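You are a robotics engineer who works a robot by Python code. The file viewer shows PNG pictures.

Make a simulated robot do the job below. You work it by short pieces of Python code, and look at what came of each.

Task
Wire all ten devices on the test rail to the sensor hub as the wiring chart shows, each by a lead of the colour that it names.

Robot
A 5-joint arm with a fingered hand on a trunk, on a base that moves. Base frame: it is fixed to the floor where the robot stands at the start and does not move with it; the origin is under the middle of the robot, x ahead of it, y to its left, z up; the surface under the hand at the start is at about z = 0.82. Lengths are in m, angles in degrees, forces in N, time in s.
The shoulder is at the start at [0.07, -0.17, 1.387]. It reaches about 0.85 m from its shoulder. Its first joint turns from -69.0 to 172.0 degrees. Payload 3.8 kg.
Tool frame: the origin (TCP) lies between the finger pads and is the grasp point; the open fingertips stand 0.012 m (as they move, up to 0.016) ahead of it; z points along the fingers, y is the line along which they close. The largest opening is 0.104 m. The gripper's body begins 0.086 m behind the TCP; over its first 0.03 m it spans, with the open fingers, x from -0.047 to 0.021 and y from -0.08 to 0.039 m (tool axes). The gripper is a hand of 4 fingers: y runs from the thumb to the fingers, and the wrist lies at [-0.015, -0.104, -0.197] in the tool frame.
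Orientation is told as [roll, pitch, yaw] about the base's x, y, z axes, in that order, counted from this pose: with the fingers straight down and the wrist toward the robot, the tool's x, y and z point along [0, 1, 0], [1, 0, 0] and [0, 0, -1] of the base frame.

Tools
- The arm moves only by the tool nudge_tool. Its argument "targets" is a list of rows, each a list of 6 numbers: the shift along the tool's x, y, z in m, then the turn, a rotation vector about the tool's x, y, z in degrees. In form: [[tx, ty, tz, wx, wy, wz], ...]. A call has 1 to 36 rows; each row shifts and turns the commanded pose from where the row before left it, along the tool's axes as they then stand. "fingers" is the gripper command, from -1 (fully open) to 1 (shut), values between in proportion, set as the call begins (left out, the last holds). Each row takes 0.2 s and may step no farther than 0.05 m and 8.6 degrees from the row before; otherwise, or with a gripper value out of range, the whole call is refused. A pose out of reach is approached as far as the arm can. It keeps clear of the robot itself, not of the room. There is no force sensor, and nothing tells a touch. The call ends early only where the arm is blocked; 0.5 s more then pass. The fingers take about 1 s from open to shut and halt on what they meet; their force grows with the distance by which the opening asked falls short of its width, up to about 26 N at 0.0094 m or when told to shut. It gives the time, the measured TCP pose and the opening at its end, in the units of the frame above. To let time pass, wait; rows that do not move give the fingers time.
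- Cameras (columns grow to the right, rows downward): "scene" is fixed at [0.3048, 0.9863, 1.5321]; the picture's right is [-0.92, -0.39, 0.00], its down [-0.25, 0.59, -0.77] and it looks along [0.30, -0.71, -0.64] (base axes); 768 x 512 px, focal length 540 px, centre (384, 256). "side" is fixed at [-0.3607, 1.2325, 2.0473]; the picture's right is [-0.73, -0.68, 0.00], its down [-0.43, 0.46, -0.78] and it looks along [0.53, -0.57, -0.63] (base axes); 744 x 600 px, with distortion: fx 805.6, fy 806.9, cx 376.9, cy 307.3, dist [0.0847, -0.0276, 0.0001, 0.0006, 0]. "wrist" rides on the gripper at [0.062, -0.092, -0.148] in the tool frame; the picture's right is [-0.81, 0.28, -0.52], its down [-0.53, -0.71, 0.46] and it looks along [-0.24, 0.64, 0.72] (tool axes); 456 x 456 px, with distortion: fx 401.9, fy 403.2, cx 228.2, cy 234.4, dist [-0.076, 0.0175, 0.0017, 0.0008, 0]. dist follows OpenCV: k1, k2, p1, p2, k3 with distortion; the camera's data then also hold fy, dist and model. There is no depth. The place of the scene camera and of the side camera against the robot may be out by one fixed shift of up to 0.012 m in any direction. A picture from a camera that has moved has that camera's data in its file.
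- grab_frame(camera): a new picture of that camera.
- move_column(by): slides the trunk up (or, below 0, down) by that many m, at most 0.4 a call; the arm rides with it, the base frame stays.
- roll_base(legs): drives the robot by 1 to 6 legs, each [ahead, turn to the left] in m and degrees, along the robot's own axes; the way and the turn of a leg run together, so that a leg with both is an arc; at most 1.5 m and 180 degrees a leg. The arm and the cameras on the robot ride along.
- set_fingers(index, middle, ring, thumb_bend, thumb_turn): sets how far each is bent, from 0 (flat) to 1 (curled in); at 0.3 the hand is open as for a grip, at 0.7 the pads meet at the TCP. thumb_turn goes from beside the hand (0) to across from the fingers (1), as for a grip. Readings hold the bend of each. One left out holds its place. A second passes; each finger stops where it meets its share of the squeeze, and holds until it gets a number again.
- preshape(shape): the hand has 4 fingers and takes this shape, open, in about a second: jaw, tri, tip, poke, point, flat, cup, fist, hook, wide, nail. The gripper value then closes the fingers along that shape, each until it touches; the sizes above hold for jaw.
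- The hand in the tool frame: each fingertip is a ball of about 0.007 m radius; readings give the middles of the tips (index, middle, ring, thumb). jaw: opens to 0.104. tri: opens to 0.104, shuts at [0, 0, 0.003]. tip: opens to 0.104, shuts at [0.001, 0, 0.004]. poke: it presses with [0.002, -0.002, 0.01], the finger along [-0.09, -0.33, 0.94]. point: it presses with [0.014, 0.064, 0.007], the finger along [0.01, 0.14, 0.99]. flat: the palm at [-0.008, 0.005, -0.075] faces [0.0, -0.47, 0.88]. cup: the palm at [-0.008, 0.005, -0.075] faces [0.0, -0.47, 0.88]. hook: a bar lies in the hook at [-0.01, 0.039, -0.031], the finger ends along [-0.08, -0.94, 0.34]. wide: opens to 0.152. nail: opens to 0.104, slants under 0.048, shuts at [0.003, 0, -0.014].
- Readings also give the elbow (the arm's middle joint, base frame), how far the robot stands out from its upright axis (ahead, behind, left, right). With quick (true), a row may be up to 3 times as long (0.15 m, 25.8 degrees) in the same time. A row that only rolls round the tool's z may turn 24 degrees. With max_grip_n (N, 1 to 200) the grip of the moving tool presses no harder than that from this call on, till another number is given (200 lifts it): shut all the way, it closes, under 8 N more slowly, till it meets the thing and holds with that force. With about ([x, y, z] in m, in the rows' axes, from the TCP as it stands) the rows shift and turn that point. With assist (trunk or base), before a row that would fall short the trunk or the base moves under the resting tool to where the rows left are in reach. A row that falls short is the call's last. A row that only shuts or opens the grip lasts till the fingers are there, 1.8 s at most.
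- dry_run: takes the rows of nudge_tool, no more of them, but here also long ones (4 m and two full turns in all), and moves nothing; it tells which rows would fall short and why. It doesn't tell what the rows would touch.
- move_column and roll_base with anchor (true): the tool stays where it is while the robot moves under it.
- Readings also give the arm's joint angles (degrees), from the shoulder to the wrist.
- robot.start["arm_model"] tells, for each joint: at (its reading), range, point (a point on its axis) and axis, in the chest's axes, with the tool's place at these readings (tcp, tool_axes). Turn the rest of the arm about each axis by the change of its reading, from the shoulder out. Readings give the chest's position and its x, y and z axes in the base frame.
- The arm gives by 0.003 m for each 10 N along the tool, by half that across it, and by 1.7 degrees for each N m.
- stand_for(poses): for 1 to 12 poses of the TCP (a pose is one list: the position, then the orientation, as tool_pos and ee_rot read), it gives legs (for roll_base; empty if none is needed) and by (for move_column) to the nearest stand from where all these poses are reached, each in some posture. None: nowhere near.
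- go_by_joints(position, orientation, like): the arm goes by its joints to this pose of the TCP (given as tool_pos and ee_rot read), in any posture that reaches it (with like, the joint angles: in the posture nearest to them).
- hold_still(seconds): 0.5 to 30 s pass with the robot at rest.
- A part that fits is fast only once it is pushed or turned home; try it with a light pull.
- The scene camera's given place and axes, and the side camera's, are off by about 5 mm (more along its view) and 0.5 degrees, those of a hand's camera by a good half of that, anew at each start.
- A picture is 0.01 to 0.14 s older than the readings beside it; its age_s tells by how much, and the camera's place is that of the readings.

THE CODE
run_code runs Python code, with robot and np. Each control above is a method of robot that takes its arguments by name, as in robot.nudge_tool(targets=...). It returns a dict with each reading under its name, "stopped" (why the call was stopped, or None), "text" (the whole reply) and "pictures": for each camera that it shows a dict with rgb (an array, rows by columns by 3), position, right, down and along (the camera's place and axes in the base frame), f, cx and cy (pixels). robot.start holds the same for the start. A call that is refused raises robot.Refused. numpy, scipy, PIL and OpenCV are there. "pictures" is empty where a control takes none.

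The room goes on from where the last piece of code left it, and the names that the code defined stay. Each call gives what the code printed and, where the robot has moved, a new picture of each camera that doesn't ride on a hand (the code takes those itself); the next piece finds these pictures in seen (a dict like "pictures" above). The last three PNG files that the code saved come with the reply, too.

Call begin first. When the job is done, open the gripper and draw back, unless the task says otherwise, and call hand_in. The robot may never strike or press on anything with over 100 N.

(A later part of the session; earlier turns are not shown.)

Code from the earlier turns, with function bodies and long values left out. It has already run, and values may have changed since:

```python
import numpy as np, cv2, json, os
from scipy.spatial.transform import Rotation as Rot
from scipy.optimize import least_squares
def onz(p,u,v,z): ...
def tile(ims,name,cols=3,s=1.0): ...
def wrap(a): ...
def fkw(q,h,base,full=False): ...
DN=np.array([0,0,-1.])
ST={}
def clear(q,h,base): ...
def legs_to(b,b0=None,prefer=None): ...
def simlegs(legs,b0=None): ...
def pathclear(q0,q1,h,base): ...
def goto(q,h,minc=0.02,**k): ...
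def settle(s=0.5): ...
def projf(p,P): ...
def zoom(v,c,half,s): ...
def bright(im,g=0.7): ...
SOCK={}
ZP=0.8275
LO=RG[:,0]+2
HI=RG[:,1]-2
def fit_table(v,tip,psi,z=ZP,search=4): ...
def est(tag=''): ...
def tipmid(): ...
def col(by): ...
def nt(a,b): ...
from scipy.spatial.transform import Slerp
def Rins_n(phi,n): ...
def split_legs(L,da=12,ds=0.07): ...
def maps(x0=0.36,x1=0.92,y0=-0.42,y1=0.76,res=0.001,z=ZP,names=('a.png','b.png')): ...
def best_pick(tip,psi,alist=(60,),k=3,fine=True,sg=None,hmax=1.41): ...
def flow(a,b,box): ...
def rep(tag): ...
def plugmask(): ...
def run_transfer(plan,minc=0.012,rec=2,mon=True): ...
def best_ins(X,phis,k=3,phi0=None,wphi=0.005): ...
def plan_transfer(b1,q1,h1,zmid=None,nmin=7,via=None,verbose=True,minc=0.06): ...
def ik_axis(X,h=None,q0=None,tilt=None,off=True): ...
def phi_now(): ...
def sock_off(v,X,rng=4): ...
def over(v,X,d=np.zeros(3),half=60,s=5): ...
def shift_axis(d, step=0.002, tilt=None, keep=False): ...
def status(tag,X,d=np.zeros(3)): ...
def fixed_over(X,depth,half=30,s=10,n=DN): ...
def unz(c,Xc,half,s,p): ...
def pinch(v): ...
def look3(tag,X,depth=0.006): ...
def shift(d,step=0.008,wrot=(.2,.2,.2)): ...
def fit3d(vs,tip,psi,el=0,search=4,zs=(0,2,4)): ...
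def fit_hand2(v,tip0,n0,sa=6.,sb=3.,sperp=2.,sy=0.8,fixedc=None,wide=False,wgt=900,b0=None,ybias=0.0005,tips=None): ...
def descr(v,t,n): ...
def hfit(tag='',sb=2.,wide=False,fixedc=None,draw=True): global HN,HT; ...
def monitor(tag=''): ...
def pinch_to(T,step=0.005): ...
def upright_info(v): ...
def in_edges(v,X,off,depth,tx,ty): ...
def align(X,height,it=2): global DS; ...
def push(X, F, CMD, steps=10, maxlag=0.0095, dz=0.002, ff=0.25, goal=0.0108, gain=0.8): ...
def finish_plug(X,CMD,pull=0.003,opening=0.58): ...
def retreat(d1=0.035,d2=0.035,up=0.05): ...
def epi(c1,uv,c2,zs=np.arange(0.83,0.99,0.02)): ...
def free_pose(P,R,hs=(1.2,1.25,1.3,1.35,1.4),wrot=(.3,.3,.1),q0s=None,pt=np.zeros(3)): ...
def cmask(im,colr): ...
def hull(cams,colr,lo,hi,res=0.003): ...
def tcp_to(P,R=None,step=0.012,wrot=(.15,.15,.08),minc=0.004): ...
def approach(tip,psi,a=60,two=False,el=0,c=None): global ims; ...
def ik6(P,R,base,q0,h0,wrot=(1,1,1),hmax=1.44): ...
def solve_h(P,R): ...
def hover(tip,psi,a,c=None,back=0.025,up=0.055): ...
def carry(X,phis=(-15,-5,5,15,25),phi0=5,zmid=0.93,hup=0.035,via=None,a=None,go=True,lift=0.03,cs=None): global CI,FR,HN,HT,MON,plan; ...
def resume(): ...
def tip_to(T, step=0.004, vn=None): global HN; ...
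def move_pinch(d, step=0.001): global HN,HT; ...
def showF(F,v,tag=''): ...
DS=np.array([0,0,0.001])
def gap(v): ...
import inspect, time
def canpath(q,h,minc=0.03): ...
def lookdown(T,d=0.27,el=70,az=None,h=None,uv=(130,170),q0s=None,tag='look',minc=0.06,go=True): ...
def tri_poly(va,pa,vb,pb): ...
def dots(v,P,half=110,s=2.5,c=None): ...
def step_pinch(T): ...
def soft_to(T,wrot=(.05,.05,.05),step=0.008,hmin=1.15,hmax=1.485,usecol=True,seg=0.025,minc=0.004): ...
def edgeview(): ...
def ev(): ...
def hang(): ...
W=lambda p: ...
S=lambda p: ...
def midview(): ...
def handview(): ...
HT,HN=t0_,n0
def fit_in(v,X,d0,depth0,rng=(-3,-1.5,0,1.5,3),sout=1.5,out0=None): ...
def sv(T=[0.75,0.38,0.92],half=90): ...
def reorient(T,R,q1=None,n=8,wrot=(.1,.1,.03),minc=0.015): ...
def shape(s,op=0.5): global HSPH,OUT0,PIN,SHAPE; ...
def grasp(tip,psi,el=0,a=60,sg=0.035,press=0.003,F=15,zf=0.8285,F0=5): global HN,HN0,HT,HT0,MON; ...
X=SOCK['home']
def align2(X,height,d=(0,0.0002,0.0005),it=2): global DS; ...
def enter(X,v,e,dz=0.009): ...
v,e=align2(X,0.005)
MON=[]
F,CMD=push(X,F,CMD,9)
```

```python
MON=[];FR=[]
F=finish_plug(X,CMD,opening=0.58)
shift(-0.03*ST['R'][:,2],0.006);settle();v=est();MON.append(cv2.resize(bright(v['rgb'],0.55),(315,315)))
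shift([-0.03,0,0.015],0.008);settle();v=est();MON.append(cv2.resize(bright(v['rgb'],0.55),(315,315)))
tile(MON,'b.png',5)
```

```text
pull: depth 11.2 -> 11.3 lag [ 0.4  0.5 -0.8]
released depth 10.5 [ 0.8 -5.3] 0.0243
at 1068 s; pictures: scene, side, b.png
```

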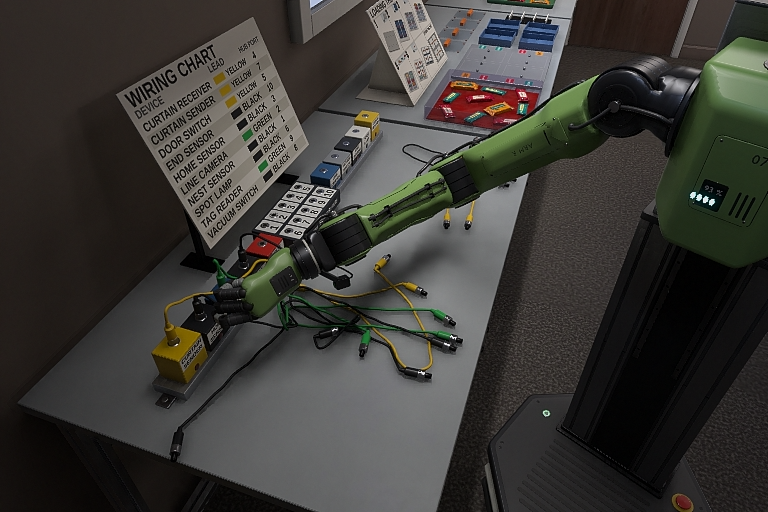

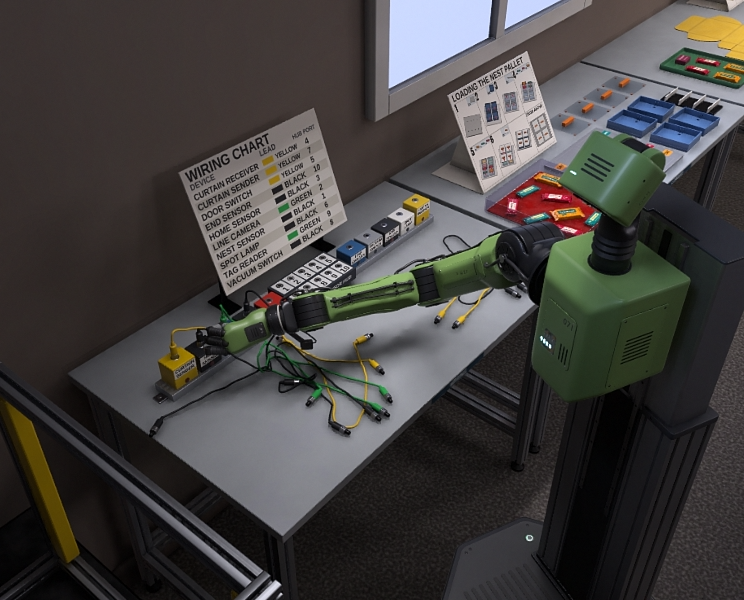

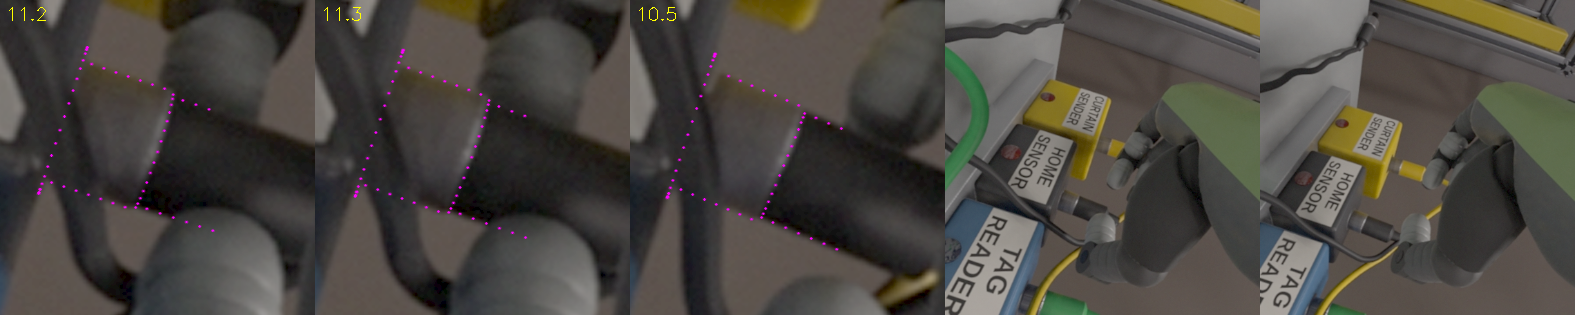

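```python
def seatcheck(v,names,half=28,s=7):
    o=[]
    for nm_ in names:
        Xs=SOCK[nm_];im,m=zoom(v,projf(v,Xs+[0,0,0.012])[0],half,s);im=bright(im,0.5);cv2.putText(im,str(nm_),(5,20),0,0.6,(255,255,0),1);o.append(im)
    return o
o=seatcheck(v,['home','sender'])
shift([-0.02,0,0.02],0.008);col(0.04);settle();v=est();o+=seatcheck(v,['home','sender'])
tile(o,'c.png',4)
goto([-50,90,110,-30,30],1.46,0.03);settle();maps(0.38,0.90,0.12,0.76,0.0006)
```

```text
at 1077 s; pictures: scene, side, c.png, a.png, b.png
```

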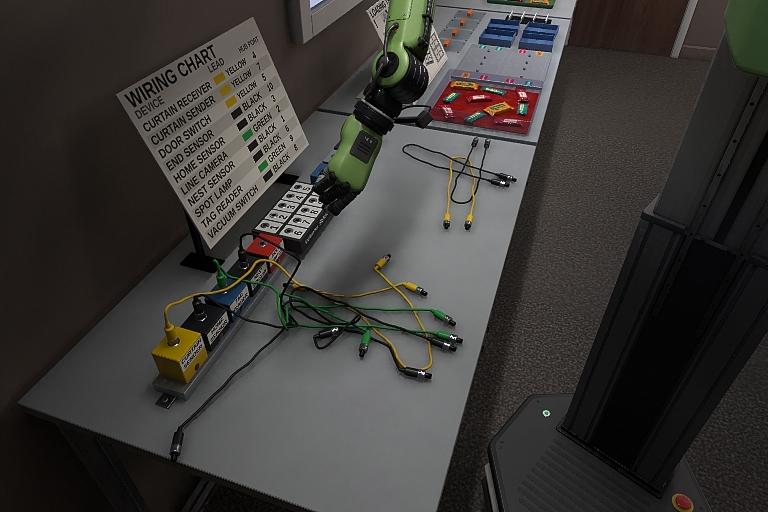

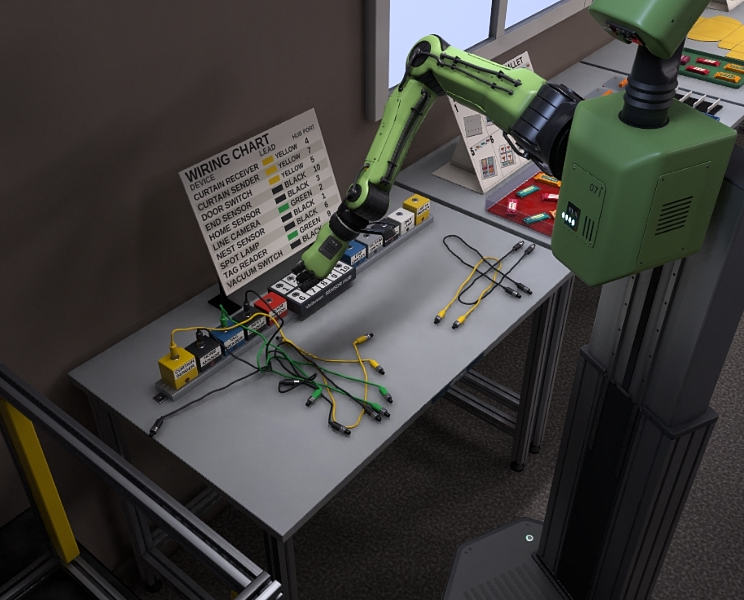

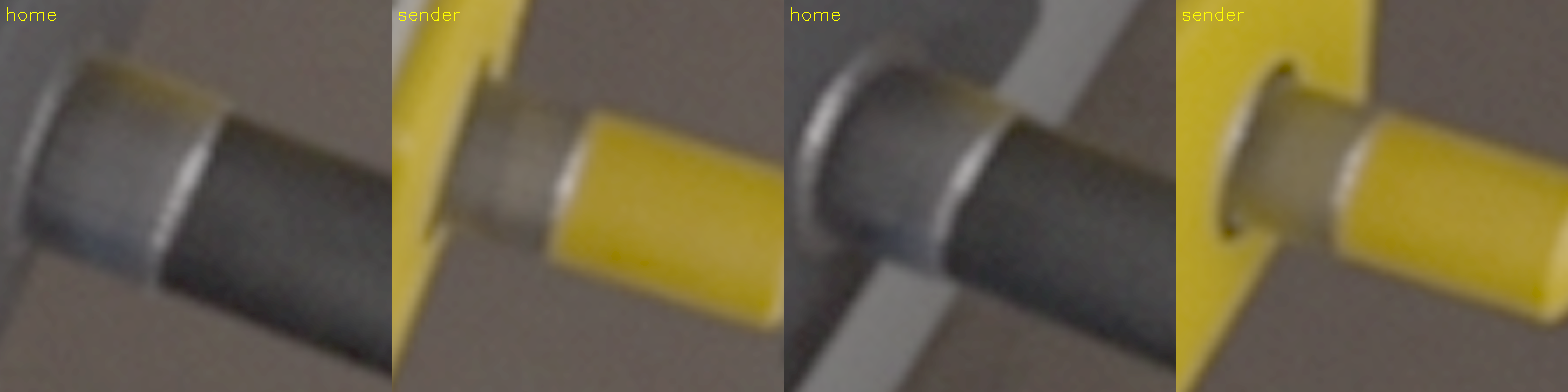

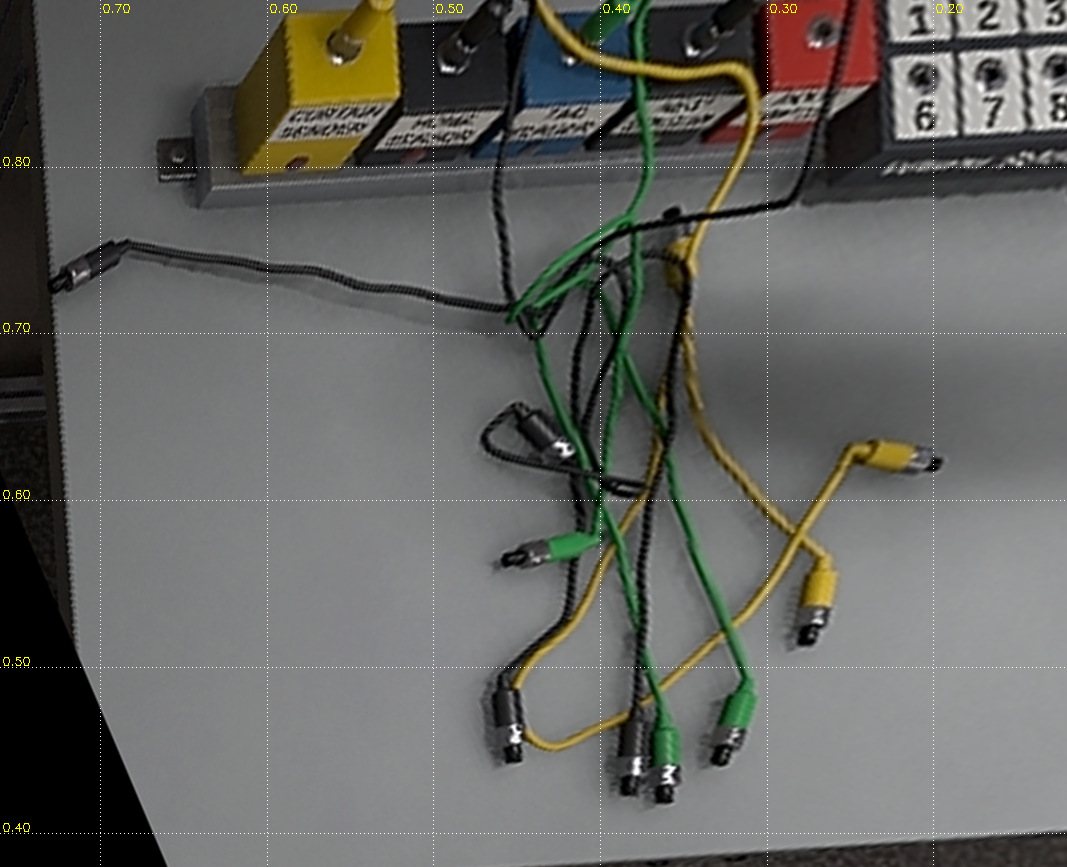

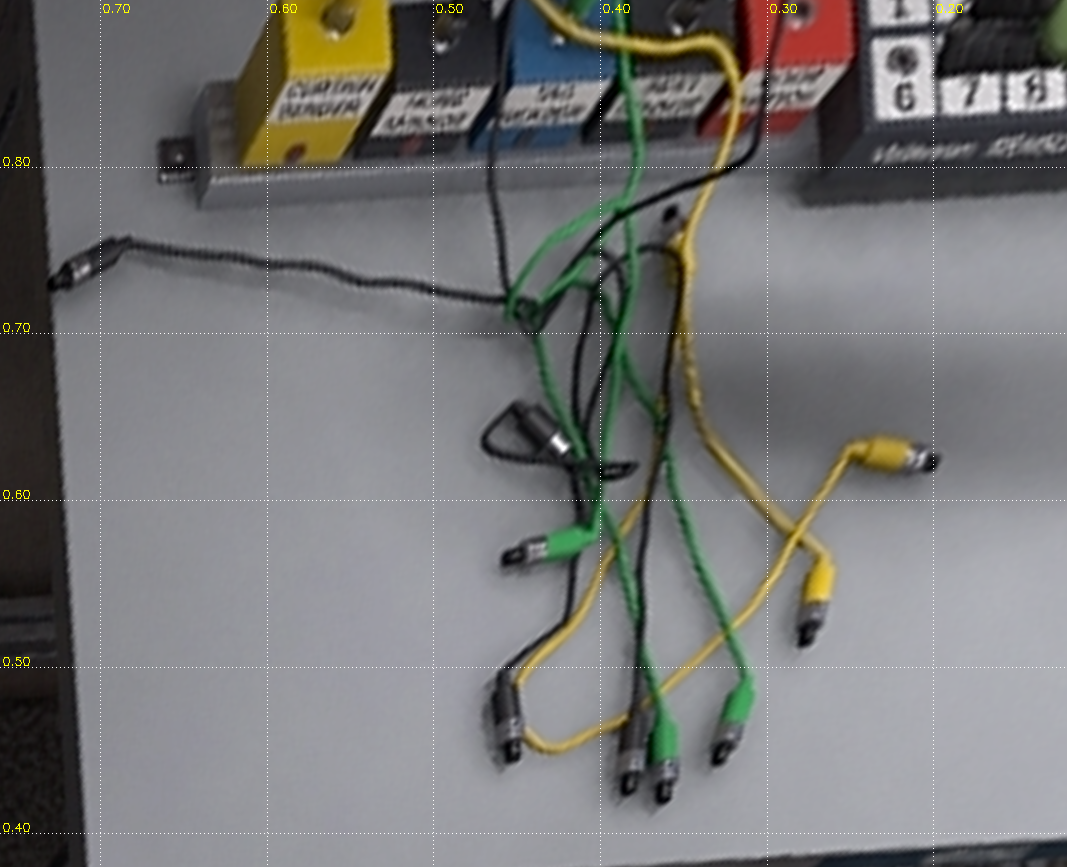

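```python
ims=[]
va=lookdown([0.67,0.39,0.83],0.25,el=80,uv=(140,200),h=1.40)
vb=lookdown([0.52,0.38,0.83],0.25,el=80,uv=(140,200),h=1.40)
tile([cv2.resize(x,(912,912),interpolation=cv2.INTER_CUBIC) for x in ims],'a.png',2)
```

```text
look cost 0.68 [ 39.  23.  38. -84. -92.] 1.4
look cost 0.19 [  15.   12.   85. -105. -101.] 1.4
at 1088 s; pictures: scene, side, a.png
```

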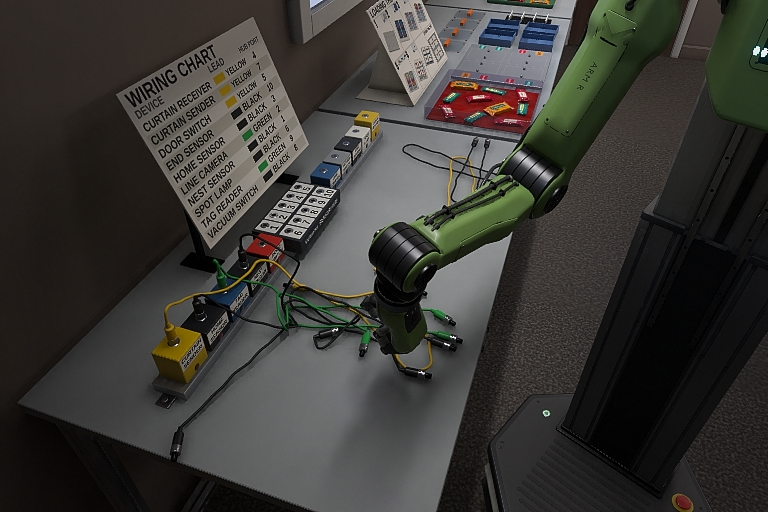

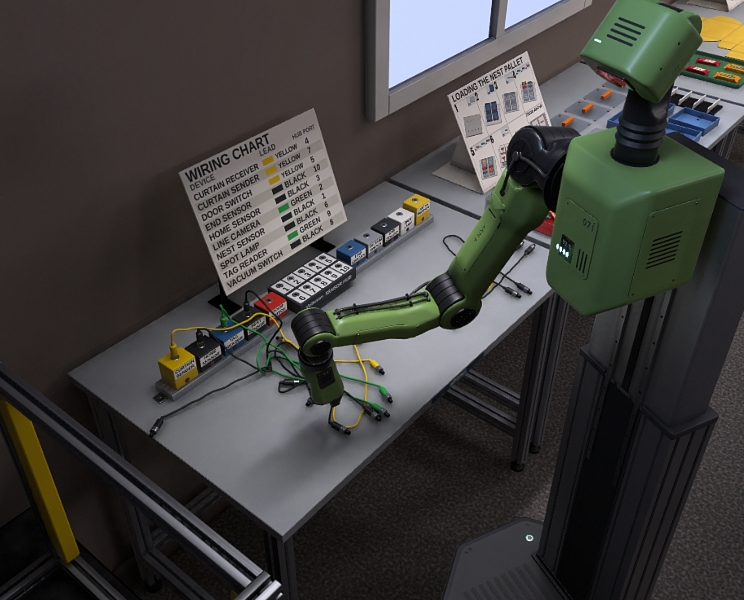

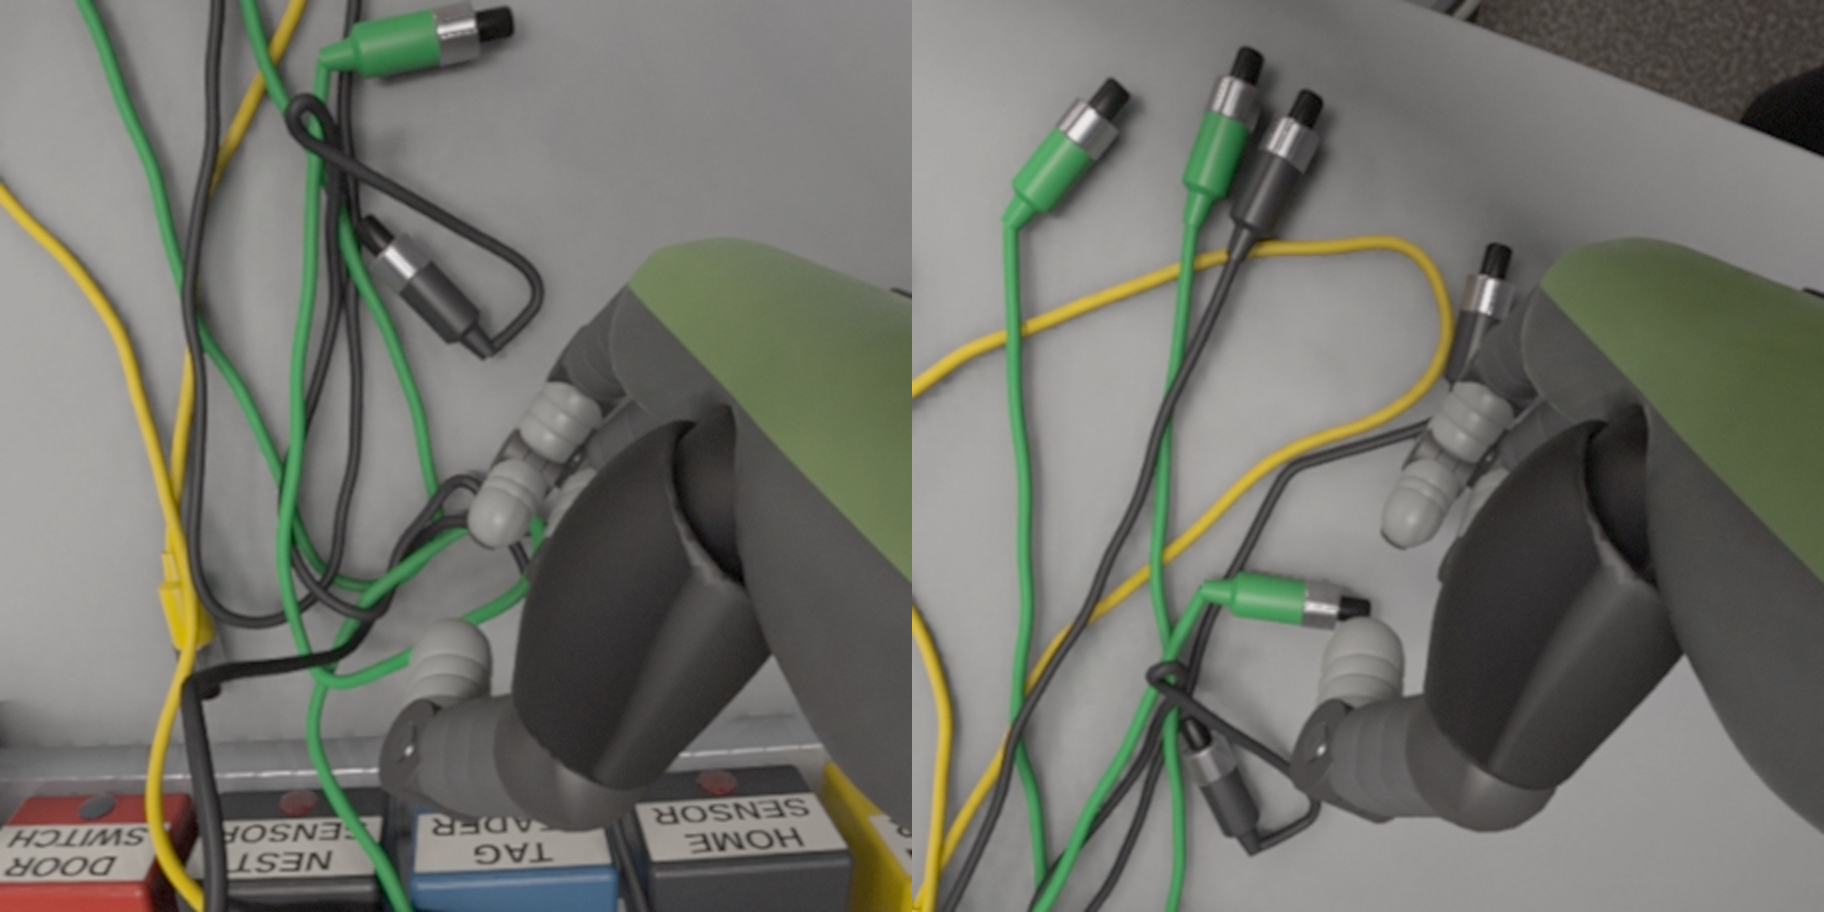

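```python
def pl(v,p0,p1,s=2,off=(0,0),z=ZP):
    a_=onz(v,(p0[0]-off[0])/s,(p0[1]-off[1])/s,z);b_=onz(v,(p1[0]-off[0])/s,(p1[1]-off[1])/s,z);return a_,np.degrees(np.arctan2(*(a_-b_)[1::-1]))%360
t0,psi=pl(vb,(1120,85),(1030,200),off=(912,0));t0,psi,s_=fit_table(vb,t0,psi);print(t0,psi,s_)
cs=best_pick(t0,psi,(60,),k=4)
HT,HN=np.array([0.0345,-0.002,-0.002]),nt(66,-2)
for k in ('camera','vacuum'):
    print(k,SOCK[k]);best_ins(SOCK[k],(-15,-5,5,15),k=3)
```

```text
[0.4416 0.3292 0.8275] 160.16097097796603 0.22532460023993295
{'tot': np.float64(0.854), 'score': np.float64(0.919), 'base': array([ 0.064,  0.102, 60.153]), 'h': np.float64(1.139), 'q': array([-44.594, 104.17 , 123.279,  -2.391, 116.855]), 'sl': np.float64(11.777), 'a': np.int64(60)}
{'tot': np.float64(0.848), 'score': np.float64(0.921), 'base': array([ 0.04,  0.05, 70.  ]), 'h': np.float64(1.179), 'q': array([-46.759,  95.933, 113.135,   0.61 , 115.383]), 'sl': np.float64(24.053), 'a': np.int64(60)}
{'tot': np.float64(0.838), 'score': np.float64(0.913), 'base': array([ 0.03 ,  0.008, 70.153]), 'h': np.float64(1.133), 'q': array([-42.408, 104.758, 112.452,   1.94 , 125.29 ]), 'sl': np.float64(10.086), 'a': np.int64(60)}
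{'tot': np.float64(0.819), 'score': np.float64(0.989), 'base': array([  0.047,   0.055, 100.153]), 'h': np.float64(1.403), 'q': array([-46.23 ,  46.896,  70.318,  23.211,  88.194]), 'sl': np.float64(-3.271), 'a': np.int64(60)}
camera [0.8523 0.0394 0.885 ]
{'score': np.float64(1.0), 'base': array([ 0.098,  0.196, 40.153]), 'h': np.float64(1.388), 'q': array([ -3.418,  45.04 ,  56.647,  12.771, -25.518]), 'k': np.float64(0.488), 'kr': np.float64(0.231), 'cl': np.float64(0.136), 'phi': np.int64(-15), 'tot': np.float64(0.855)}
{'score': np.float64(0.942), 'base': array([ 0.04,  0.  , 50.  ]), 'h': np.float64(1.292), 'q': array([  5.495,  46.259,  71.891, -15.736, -24.359]), 'k': np.float64(0.529), 'kr': np.float64(0.173), 'cl': np.float64(0.136), 'phi': np.int64(-15), 'tot': np.float64(0.748)}
{'score': np.float64(0.977), 'base': array([ 0.04, -0.05, 50.  ]), 'h': np.float64(1.293), 'q': array([ 12.708,  39.602,  69.586, -18.726, -32.624]), 'k': np.float64(0.512), 'kr': np.float64(0.117), 'cl': np.float64(0.136), 'phi': np.int64(-15), 'tot': np.float64(0.728)}
vacuum [ 0.8568 -0.0284  0.885 ]
{'score': np.float64(0.783), 'base': array([ 0.12,  0.2 , 50.  ]), 'h': np.float64(1.308), 'q': array([-20.174,  63.359,  28.619,  66.746, -11.637]), 'k': np.float64(0.369), 'kr': np.float64(0.304), 'cl': np.float64(0.103), 'phi': np.int64(15), 'tot': np.float64(0.671)}
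{'score': np.float64(0.775), 'base': array([ 0.098,  0.196, 50.153]), 'h': np.float64(1.276), 'q': array([-19.741,  66.878,  29.038,  66.013,  -8.051]), 'k': np.float64(0.395), 'kr': np.float64(0.306), 'cl': np.float64(0.103), 'phi': np.int64(15), 'tot': np.float64(0.67)}
{'score': np.float64(0.91), 'base': array([ 0.04, -0.05, 50.  ]), 'h': np.float64(1.299), 'q': array([  4.416,  47.449,  69.341, -12.449, -22.932]), 'k': np.float64(0.545), 'kr': np.float64(0.193), 'cl': np.float64(0.136), 'phi': np.int64(-15), 'tot': np.float64(0.661)}
at 1088 s; pictures: none, as the robot has not moved
```

```python
tip,psi,el=approach(t0,psi,60,c=cs[1])
```

```text
plug [0.4419 0.329  0.8275] 160.55218739462435 0.24559684606730528
at 1106 s; pictures: scene, side, a.png
```

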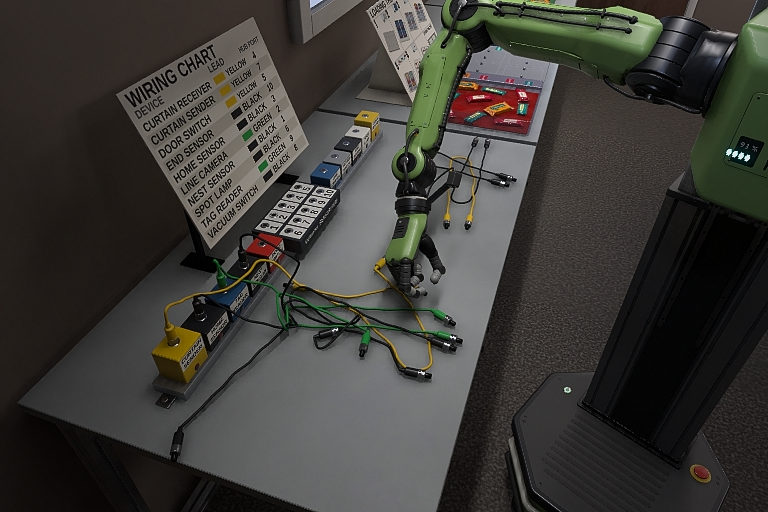

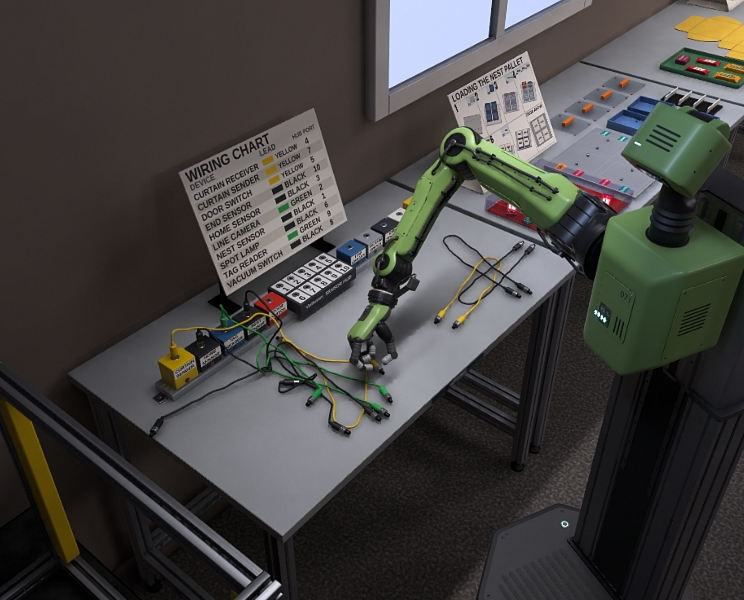

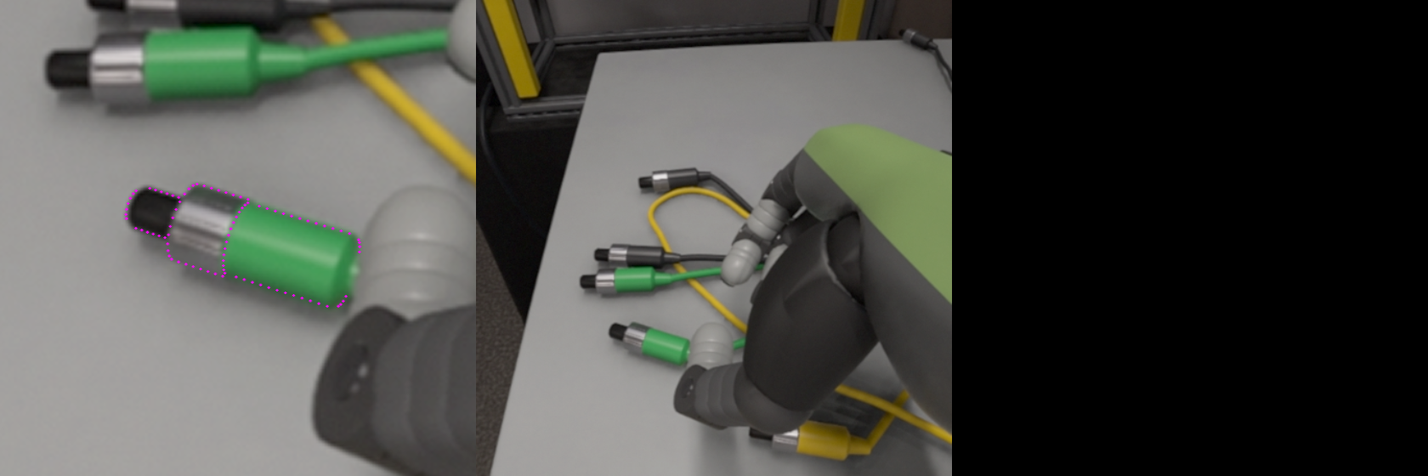

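```python
v=grasp(tip,psi,el);tile(MON,'b.png',4)
X=SOCK['camera']
cs=best_ins(X,(-20,-15,-10,-5,0,5),k=4,phi0=-5)
```

```text
pre err [-0.913   0.5992  0.1427] [ 0.2907 -0.0023 -0.0867]
down [ 0.5963 -0.3068  1.1935] [[0.0024, 0.0191, -0.0143], [-0.0094, -0.004, -0.0471], [-0.0259, -0.0064, -0.056], [0.0032, -0.0194, -0.0153]]
pressed z [np.float64(0.8274), np.float64(0.8284)]
shut open 0.0093 tip [34.4  2.8  5.6] ab [57.9  6.5] grip s 36.3 out 0.4 side -0.1 s 0.260
lift open 0.0099 tip [33.4  1.9  6.3] ab [56.9  4.4] grip s 36.2 out 0.8 side -0.1 s 0.264
firm open 0.0089 tip [33.2  0.1  6.2] ab [56.4  2.3] grip s 35.9 out -0.2 side 0.2 s 0.269
{'score': np.float64(1.0), 'base': array([ 0.08, -0.25, 70.  ]), 'h': np.float64(1.236), 'q': array([ 15.741,  47.638,  78.345, -52.55 , -16.639]), 'k': np.float64(0.49), 'kr': np.float64(0.155), 'cl': np.float64(0.134), 'phi': np.int64(-20), 'tot': np.float64(0.553)}
{'score': np.float64(1.0), 'base': array([ 0.08, -0.2 , 60.  ]), 'h': np.float64(1.298), 'q': array([ 18.384,  36.097,  72.344, -38.892, -30.935]), 'k': np.float64(0.489), 'kr': np.float64(0.114), 'cl': np.float64(0.151), 'phi': np.int64(-15), 'tot': np.float64(0.551)}
{'score': np.float64(0.984), 'base': array([ 0.08, -0.15, 60.  ]), 'h': np.float64(1.335), 'q': array([ 10.476,  39.71 ,  71.507, -31.807, -24.887]), 'k': np.float64(0.508), 'kr': np.float64(0.126), 'cl': np.float64(0.151), 'phi': np.int64(-15), 'tot': np.float64(0.541)}
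{'score': np.float64(1.0), 'base': array([ 0.08, -0.25, 60.  ]), 'h': np.float64(1.233), 'q': array([ 27.929,  33.022,  74.321, -48.74 , -37.155]), 'k': np.float64(0.463), 'kr': np.float64(0.11), 'cl': np.float64(0.106), 'phi': np.int64(-15), 'tot': np.float64(0.538)}
at 1117 s; pictures: scene, side, b.png
```

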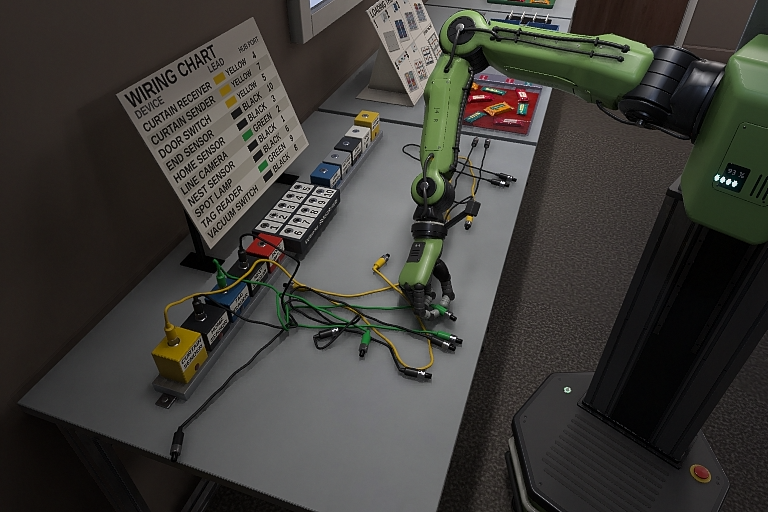

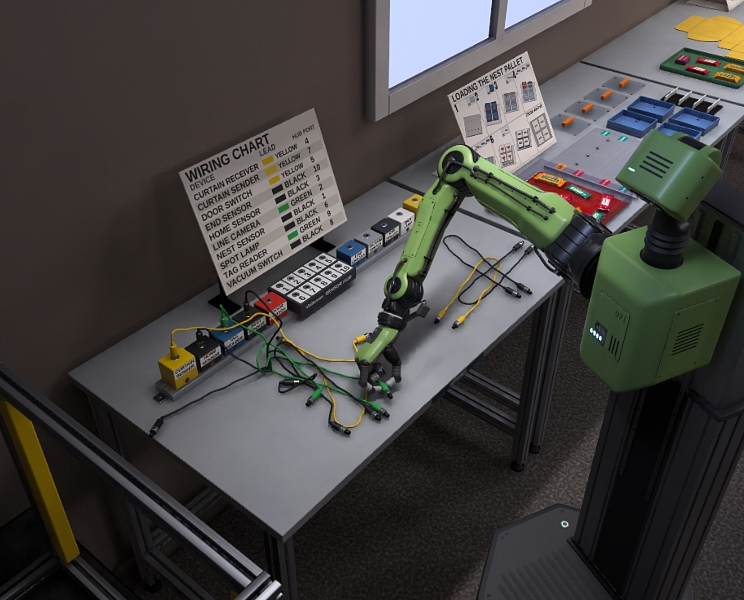

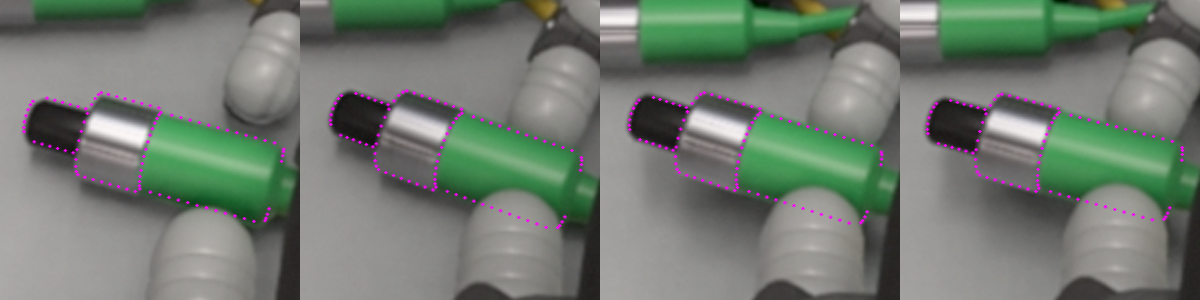

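```python
carry(X,zmid=0.95,via=[0.58,0.05,0.95],go=False,cs=[cs[1]],lift=0.04)
```

```text
[0.   9.87] [-53.  93.  81.  59. 109.] h1.24 P [0.49 0.29 0.89] swing [0.42 0.39 0.87] er [ 17.  25. -22.] c 0.055 0.050
[0.   9.87] [-61.  86.  61.  88. 104.] h1.25 P [0.51 0.25 0.91] swing [0.44 0.36 0.89] er [ 26.  41. -31.] c 0.060 0.065
[0.   9.87] [-64.  74.  43. 107.  97.] h1.25 P [0.53 0.21 0.93] swing [0.47 0.32 0.91] er [ 23.  51. -35.] c 0.074 0.082
[-0.06  0.  ] [-61.  76.  40. 107.  91.] h1.26 P [0.56 0.18 0.94] swing [0.54 0.15 0.93] er [ 16.  51. -44.] c 0.081 0.088
[-0.06  0.  ] [-57.  78.  38. 104.  85.] h1.27 P [0.58 0.15 0.95] swing [0.57 0.12 0.94] er [  6.  50. -49.] c 0.099 0.106
[-0.06  0.  ] [-52.  78.  36.  98.  79.] h1.28 P [0.61 0.13 0.95] swing [0.59 0.09 0.95] er [ -5.  47. -52.] c 0.114 0.121
[-0.06  0.  ] [-48.  79.  36.  92.  73.] h1.29 P [0.64 0.11 0.95] swing [0.62 0.06 0.95] er [-17.  43. -52.] c 0.119 0.122
[ 0.   -9.87] [-39.  78.  44.  80.  63.] h1.29 P [0.67 0.09 0.95] swing [0.69 0.   0.95] er [-34.  38. -44.] c 0.111 0.116
[ 0.   -9.87] [-31.  75.  56.  63.  50.] h1.30 P [0.71 0.07 0.95] swing [ 0.71 -0.02  0.95] er [-46.  28. -31.] c 0.097 0.094
[ 0.   -9.87] [-21.  66.  70.  39.  32.] h1.31 P [0.74 0.06 0.95] swing [ 0.75 -0.04  0.95] er [-50.  13. -13.] c 0.076 0.071
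[ 0.   -9.87] [-5. 47. 81.  8. 11.] h1.32 P [0.78 0.05 0.95] swing [ 0.78 -0.06  0.95] er [-40.   3.  11.] c 0.058 0.054
[0 0] [  4.  42.  85. -23. -14.] h1.32 P [0.82 0.04 0.96] swing [0.78 0.05 0.95] er [-17.  -6.   6.] c 0.060 0.057
[0 0] [ 18.  36.  72. -39. -31.] h1.33 P [0.87 0.04 0.95] swing [0.82 0.04 0.96] er [0. 0. 0.] c 0.060 0.061
min clear 0.04974738696805571 steps 13 max dq 57.15228422183397
at 1118 s; pictures: scene, side
```

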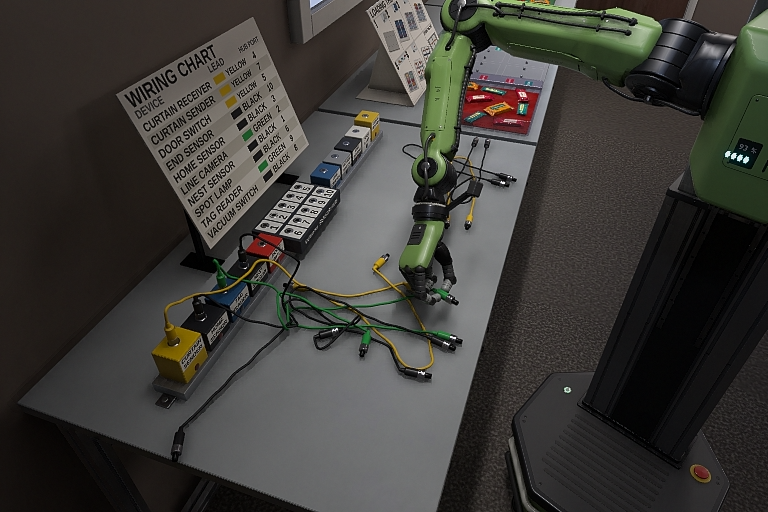

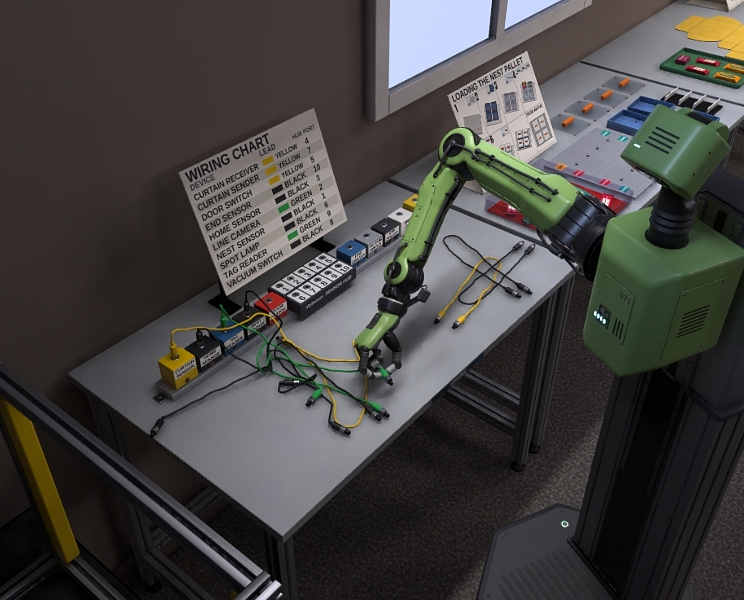

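```python
def mid_pose(T,phi=-10,hs=(1.25,1.3,1.35),q0=[-10,50,110,-50,0],wrot=(.1,.1,.1)):
    R=Rins_n(phi,HN);o=free_pose(np.array(T),R,hs=hs,q0s=[q0],pt=tipmid(),wrot=wrot);r=o[0];print('mid',round(r[0],1),r[1],np.round(r[2]),np.round(r[4]));return r[2],r[1]
qm,hm=mid_pose([0.60,0.16,0.94],-20)
plan=plan_transfer(ST['base'],qm,hm,zmid=0.93,nmin=7)
```

```text
mid 1.6 1.35 [-41.  69. 122. -70.  33.] [ 8. 11. -8.]
[0 0] [-46.  96. 103.  20. 107.] h1.25 P [0.49 0.31 0.89] swing [0.47 0.32 0.87] er [  0.  12. -12.] c 0.055 0.072
[0 0] [-47.  96.  93.  38. 100.] h1.27 P [0.51 0.28 0.92] swing [0.49 0.31 0.89] er [ -3.  25. -23.] c 0.077 0.094
[0 0] [-49.  95.  88.  45.  93.] h1.28 P [0.53 0.26 0.92] swing [0.51 0.28 0.92] er [ -8.  32. -28.] c 0.099 0.105
[0 0] [-51.  94.  84.  47.  85.] h1.30 P [0.55 0.23 0.92] swing [0.53 0.26 0.92] er [-14.  37. -31.] c 0.105 0.105
[0 0] [-53.  92.  81.  46.  77.] h1.32 P [0.57 0.21 0.92] swing [0.55 0.23 0.92] er [-20.  40. -32.] c 0.105 0.101
[0 0] [-53.  88. 123. -56.  51.] h1.33 P [0.59 0.19 0.92] swing [0.57 0.21 0.92] er [ -6.  -6. -10.] c 0.101 0.068
[0 0] [-41.  69. 122. -70.  33.] h1.35 P [0.61 0.16 0.93] swing [0.59 0.19 0.92] er [0. 0. 0.] c 0.093 0.108
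at 1118 s; pictures: none, as the robot has not moved
```

```python
src=inspect.getsource(plan_transfer).replace("minc=0.06):","minc=0.06,wr=0.03):").replace("wrot=(.1,.1,.1)","wrot=(wr,wr,wr)").replace("'er',np.round(er),","'n',np.round(fkw(qn,hn,b)[1]@HN,1),'z',np.round(fkw(qn,hn,b)[1][:,2],1),")
exec(src)
plan=plan_transfer(ST['base'],qm,hm,zmid=0.93,nmin=7)
```

```text
[0 0] [-46.  96. 103.  21. 106.] h1.25 P [0.49 0.31 0.89] swing [0.47 0.32 0.87] n [-1.   0.2 -0. ] z [-0.5  0.1 -0.9] c 0.055 0.072
[0 0] [-47.  95.  93.  39.  98.] h1.27 P [0.51 0.28 0.92] swing [0.49 0.31 0.89] n [-1. -0. -0.] z [-0.5  0.1 -0.8] c 0.077 0.094
[0 0] [-48.  94.  87.  46.  90.] h1.28 P [0.53 0.25 0.92] swing [0.51 0.28 0.92] n [-1.  -0.1 -0.1] z [-0.5  0.1 -0.9] c 0.099 0.105
[0 0] [-50.  92.  83.  49.  81.] h1.30 P [0.55 0.23 0.92] swing [0.53 0.25 0.92] n [-1.  -0.1 -0.2] z [-0.4  0.1 -0.9] c 0.105 0.104
[0 0] [-53.  91.  81.  48.  72.] h1.32 P [0.57 0.21 0.92] swing [0.55 0.23 0.92] n [-0.9 -0.2 -0.3] z [-0.3  0.1 -0.9] c 0.104 0.100
[0 0] [-54.  88. 123. -55.  47.] h1.33 P [0.59 0.19 0.92] swing [0.57 0.21 0.92] n [-0.3 -0.2 -0.9] z [ 0.6 -0.3 -0.7] c 0.100 0.067
[0 0] [-41.  69. 122. -70.  33.] h1.35 P [0.61 0.16 0.93] swing [0.59 0.19 0.92] n [-0.2 -0.1 -1. ] z [ 0.6 -0.4 -0.7] c 0.092 0.108
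at 1118 s; pictures: none, as the robot has not moved
```

```python
print(LO,HI)
def plan_transfer(b1,q1,h1,zmid=None,nmin=7,via=None,verbose=True,minc=0.06,wr=0.03,L=None,hmax=1.48,hold=0):
    b0=ST['base'].copy();q=ST['q'].copy();h0=ST['h'];P0,R0=fkw(q,h0,b0);P1,R1=fkw(q1,h1,b1)
    if L is None: L=legs_to(b1) if (np.linalg.norm(np.array(b1[:2])-b0[:2])>0.008 or abs(wrap(b1[2]-b0[2]))>0.5) else []
    L=[[0,0]]*hold+(split_legs(L) if len(L) else []);L=L+[[0,0]]*max(2,nmin-len(L));N=len(L);sl=Slerp([0,1],Rot.from_matrix([R0,R1]));b=b0;bs_=[];Ps_=[];Rs_=[]
    zmid=max(P0[2],P1[2]) if zmid is None else zmid
    for i,l in enumerate(L):
        s=(i+1)/N;b=simlegs([l],b)[-1];bs_.append(b)
        P=P0+(P1-P0)*s if via is None else (1-s)**2*P0+2*s*(1-s)*np.array(via)+s*s*P1
        P[2]=max(P[2],P[2]+(zmid-P[2])*min(1,3*min(s,1-s)));Ps_.append(P);Rs_.append(sl(s).as_matrix())
    xa,xb=np.r_[q,h0*100],np.r_[q1,h1*100];X0=np.linspace(xa,xb,N+1)[1:-1];wj=np.array([.25,.25,.25,.35,.35,.3])
    def f(x):
        Xs=x.reshape(-1,6);e=[]
        for i,xx in enumerate(Xs):
            p,R=fkw(xx[:5],xx[5]/100,bs_[i]);e+=[(p-Ps_[i])*1000*np.array([.15,.15,.3]),wr*Rot.from_matrix(Rs_[i].T@R).as_rotvec(degrees=True),[2000*max(0,min(minc,0.03+0.012*i)-clear(xx[:5],xx[5]/100,bs_[i]))]]
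        return np.r_[np.concatenate(e),(np.diff(np.vstack([xa,Xs,xb]),axis=0)*wj).ravel()]
    n=N-1;S_=np.zeros((7*n+6*N,6*n),int)
    for i in range(n): S_[7*i:7*i+7,6*i:6*i+6]=1;S_[7*n+6*i:7*n+6*i+6,6*i:6*i+6]=np.eye(6);S_[7*n+6*i+6:7*n+6*i+12,6*i:6*i+6]=np.eye(6)
    lo,hi=np.tile(np.r_[np.maximum(LO+2,[-200,5,25,-200,-200]),112],n),np.tile(np.r_[HI-1,hmax*100],n)
    s=least_squares(f,np.clip(X0.ravel(),lo+.1,hi-.1),bounds=(lo,hi),x_scale=10.,jac_sparsity=S_,max_nfev=60);Xs=np.vstack([s.x.reshape(-1,6),xb]);plan=[];h=h0;b=b0
    for i,l in enumerate(L):
        bs=simlegs([l],b);c1=min(clear(q,h,x) for x in bs);b=bs[-1];Pa=fkw(q,h,b)[0];qn,hn=Xs[i,:5],Xs[i,5]/100
        c2=pathclear(q,qn,max(h,hn),b);plan.append(dict(leg=l,q=qn,h=hn,b=b,c=min(c1,c2),dq=np.abs(qn-q).max()));p,R=fkw(qn,hn,b)
        if verbose: print(np.round(l,2),np.round(qn),'h%.2f'%hn,'P',np.round(p,2),'swing',np.round(Pa,2),'n',np.round(R@HN,1),'y',np.round(R[:,1],1),'c %.3f %.3f'%(c1,c2))
        q=qn;h=hn
    return plan
t_=time.time();plan=plan_transfer(ST['base'],qm,hm,zmid=0.93,nmin=7);print(time.time()-t_)
c=cs[1];plan=plan_transfer(c['base'],c['q'],c['h']+0.035,zmid=0.95,via=[0.58,0.05,0.95]);print(time.time()-t_)
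```

```text
[ -64.    3.   16. -113. -170.] [168. 145. 142. 113. 170.]
[0 0] [-48.  92. 114.  -9. 104.] h1.29 P [0.49 0.3  0.9 ] swing [0.47 0.32 0.87] n [-0.9  0.4 -0.2] y [0.3 0.9 0. ] c 0.055 0.086
[0 0] [-49.  88. 116. -19.  92.] h1.34 P [0.51 0.27 0.92] swing [0.49 0.3  0.9 ] n [-0.8  0.4 -0.4] y [0.3 0.9 0.1] c 0.086 0.109
[0 0] [-49.  83. 118. -29.  80.] h1.36 P [0.53 0.25 0.93] swing [0.51 0.27 0.92] n [-0.7  0.3 -0.6] y [0.3 0.9 0.1] c 0.109 0.115
[0 0] [-48.  79. 120. -40.  69.] h1.37 P [0.55 0.23 0.93] swing [0.53 0.25 0.93] n [-0.6  0.3 -0.7] y [0.3 1.  0. ] c 0.115 0.115
[0 0] [-47.  75. 121. -50.  57.] h1.36 P [0.57 0.2  0.93] swing [0.55 0.23 0.93] n [-0.5  0.2 -0.9] y [ 0.3  1.  -0. ] c 0.115 0.114
[0 0] [-44.  72. 122. -60.  45.] h1.36 P [0.59 0.18 0.93] swing [0.57 0.2  0.93] n [-0.4  0.  -0.9] y [ 0.3  0.9 -0.1] c 0.111 0.111
[0 0] [-41.  69. 122. -70.  33.] h1.35 P [0.61 0.16 0.93] swing [0.59 0.18 0.93] n [-0.2 -0.1 -1. ] y [ 0.4  0.9 -0.2] c 0.106 0.106
0.632720947265625
[0.   9.87] [-57.  83. 109. -14. 102.] h1.37 P [0.49 0.28 0.9 ] swing [0.42 0.39 0.87] n [-0.9  0.4 -0.3] y [ 0.4  0.9 -0.1] c 0.055 0.082
[0.   9.87] [-62.  71. 106. -30.  89.] h1.45 P [0.51 0.25 0.92] swing [0.44 0.36 0.9 ] n [-0.8  0.3 -0.6] y [ 0.4  0.9 -0.2] c 0.082 0.101
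[0.   9.87] [-62.  61. 103. -46.  76.] h1.48 P [0.53 0.23 0.93] swing [0.47 0.32 0.92] n [-0.6  0.1 -0.8] y [ 0.4  0.9 -0.3] c 0.101 0.106
[-0.06  0.  ] [-62.  64. 105. -50.  66.] h1.48 P [0.56 0.18 0.94] swing [0.54 0.17 0.93] n [-0.5 -0.1 -0.9] y [ 0.2  0.9 -0.3] c 0.106 0.106
[-0.06  0.  ] [-57.  63. 103. -50.  55.] h1.48 P [0.58 0.15 0.95] swing [0.57 0.12 0.94] n [-0.4 -0.2 -0.9] y [ 0.1  0.9 -0.3] c 0.120 0.120
[-0.06  0.  ] [-49.  61.  98. -50.  45.] h1.48 P [0.61 0.13 0.95] swing [0.59 0.09 0.95] n [-0.3 -0.2 -0.9] y [ 0.1  0.9 -0.3] c 0.125 0.125
[-0.06  0.  ] [-40.  57.  92. -49.  34.] h1.48 P [0.64 0.1  0.95] swing [0.62 0.06 0.95] n [-0.3 -0.2 -0.9] y [ 0.1  1.  -0.3] c 0.125 0.125
[ 0.   -9.87] [-29.  53.  90. -47.  23.] h1.47 P [0.67 0.09 0.95] swing [0.68 0.   0.95] n [-0.3 -0.1 -1. ] y [ 0.2  1.  -0.2] c 0.125 0.125
[ 0.   -9.87] [-17.  48.  88. -45.  13.] h1.45 P [0.71 0.07 0.95] swing [ 0.71 -0.02  0.95] n [-0.3  0.  -1. ] y [ 0.2  1.  -0.1] c 0.121 0.121
[ 0.   -9.87] [ -5.  42.  87. -43.   2.] h1.42 P [0.74 0.06 0.95] swing [ 0.74 -0.04  0.95] n [-0.2  0.1 -1. ] y [0.3 1.  0. ] c 0.096 0.096
[ 0.   -9.87] [  7.  34.  85. -40.  -9.] h1.38 P [0.78 0.04 0.95] swing [ 0.78 -0.06  0.95] n [-0.2  0.3 -0.9] y [0.3 0.9 0.2] c 0.076 0.076
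[0 0] [ 12.  35.  79. -40. -20.] h1.36 P [0.82 0.04 0.95] swing [0.78 0.04 0.95] n [-0.1  0.1 -1. ] y [0.3 1.  0.1] c 0.075 0.074
[0 0] [ 18.  36.  72. -39. -31.] h1.33 P [0.87 0.04 0.95] swing [0.82 0.04 0.95] n [ 0. -0. -1.] y [ 0.3  1.  -0. ] c 0.062 0.062
4.596462249755859
at 1118 s; pictures: none, as the robot has not moved
```

```python
def frame(): FR.append(robot.grab_frame(camera='scene')['pictures']['scene']['rgb'][100:450,170:520])
def runn(n=99,rec=2):
    global plan,FR,MON
    FR=[];MON=[];part=plan[:n];k=len(part)
    try: run_transfer(part,rec=rec)
    finally:
        plan=plan[k-len(part):]
        if FR: tile(FR[-4:],'a.png',4,1.2)
        if MON: tile(MON[-4:],'b.png',4,0.8)
    if not plan: settle();upright_info(hfit('there'))
runn(7)
```

```text
6 open 0.0089 tip [33.9 -0.7  4.9] ab [59.   1.1] grip s 35.8 out -0.0 side 0.2 s 0.257
5 open 0.0089 tip [34.3 -1.2  4. ] ab [60.7  0.5] grip s 35.7 out 0.0 side 0.0 s 0.255
4 open 0.0085 tip [34.2 -1.4  3.9] ab [60.4 -0.1] grip s 35.5 out -0.1 side 0.2 s 0.295
3 open 0.0086 tip [35.1 -2.   2.4] ab [62.3 -0.7] grip s 35.3 out -0.1 side -0.0 s 0.298
2 open 0.0086 tip [35.6 -2.4  1.6] ab [63.6 -1.3] grip s 35.3 out -0.3 side -0.1 s 0.309
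1 open 0.0085 tip [35.1 -3.7  1.6] ab [63.4 -3.2] grip s 35.6 out -0.4 side -0.3 s 0.309
0 open 0.0085 tip [35.2 -4.   1.3] ab [64.1 -3.9] grip s 35.6 out -0.2 side -0.2 s 0.276
at 1147 s; pictures: scene, side, a.png, b.png
```

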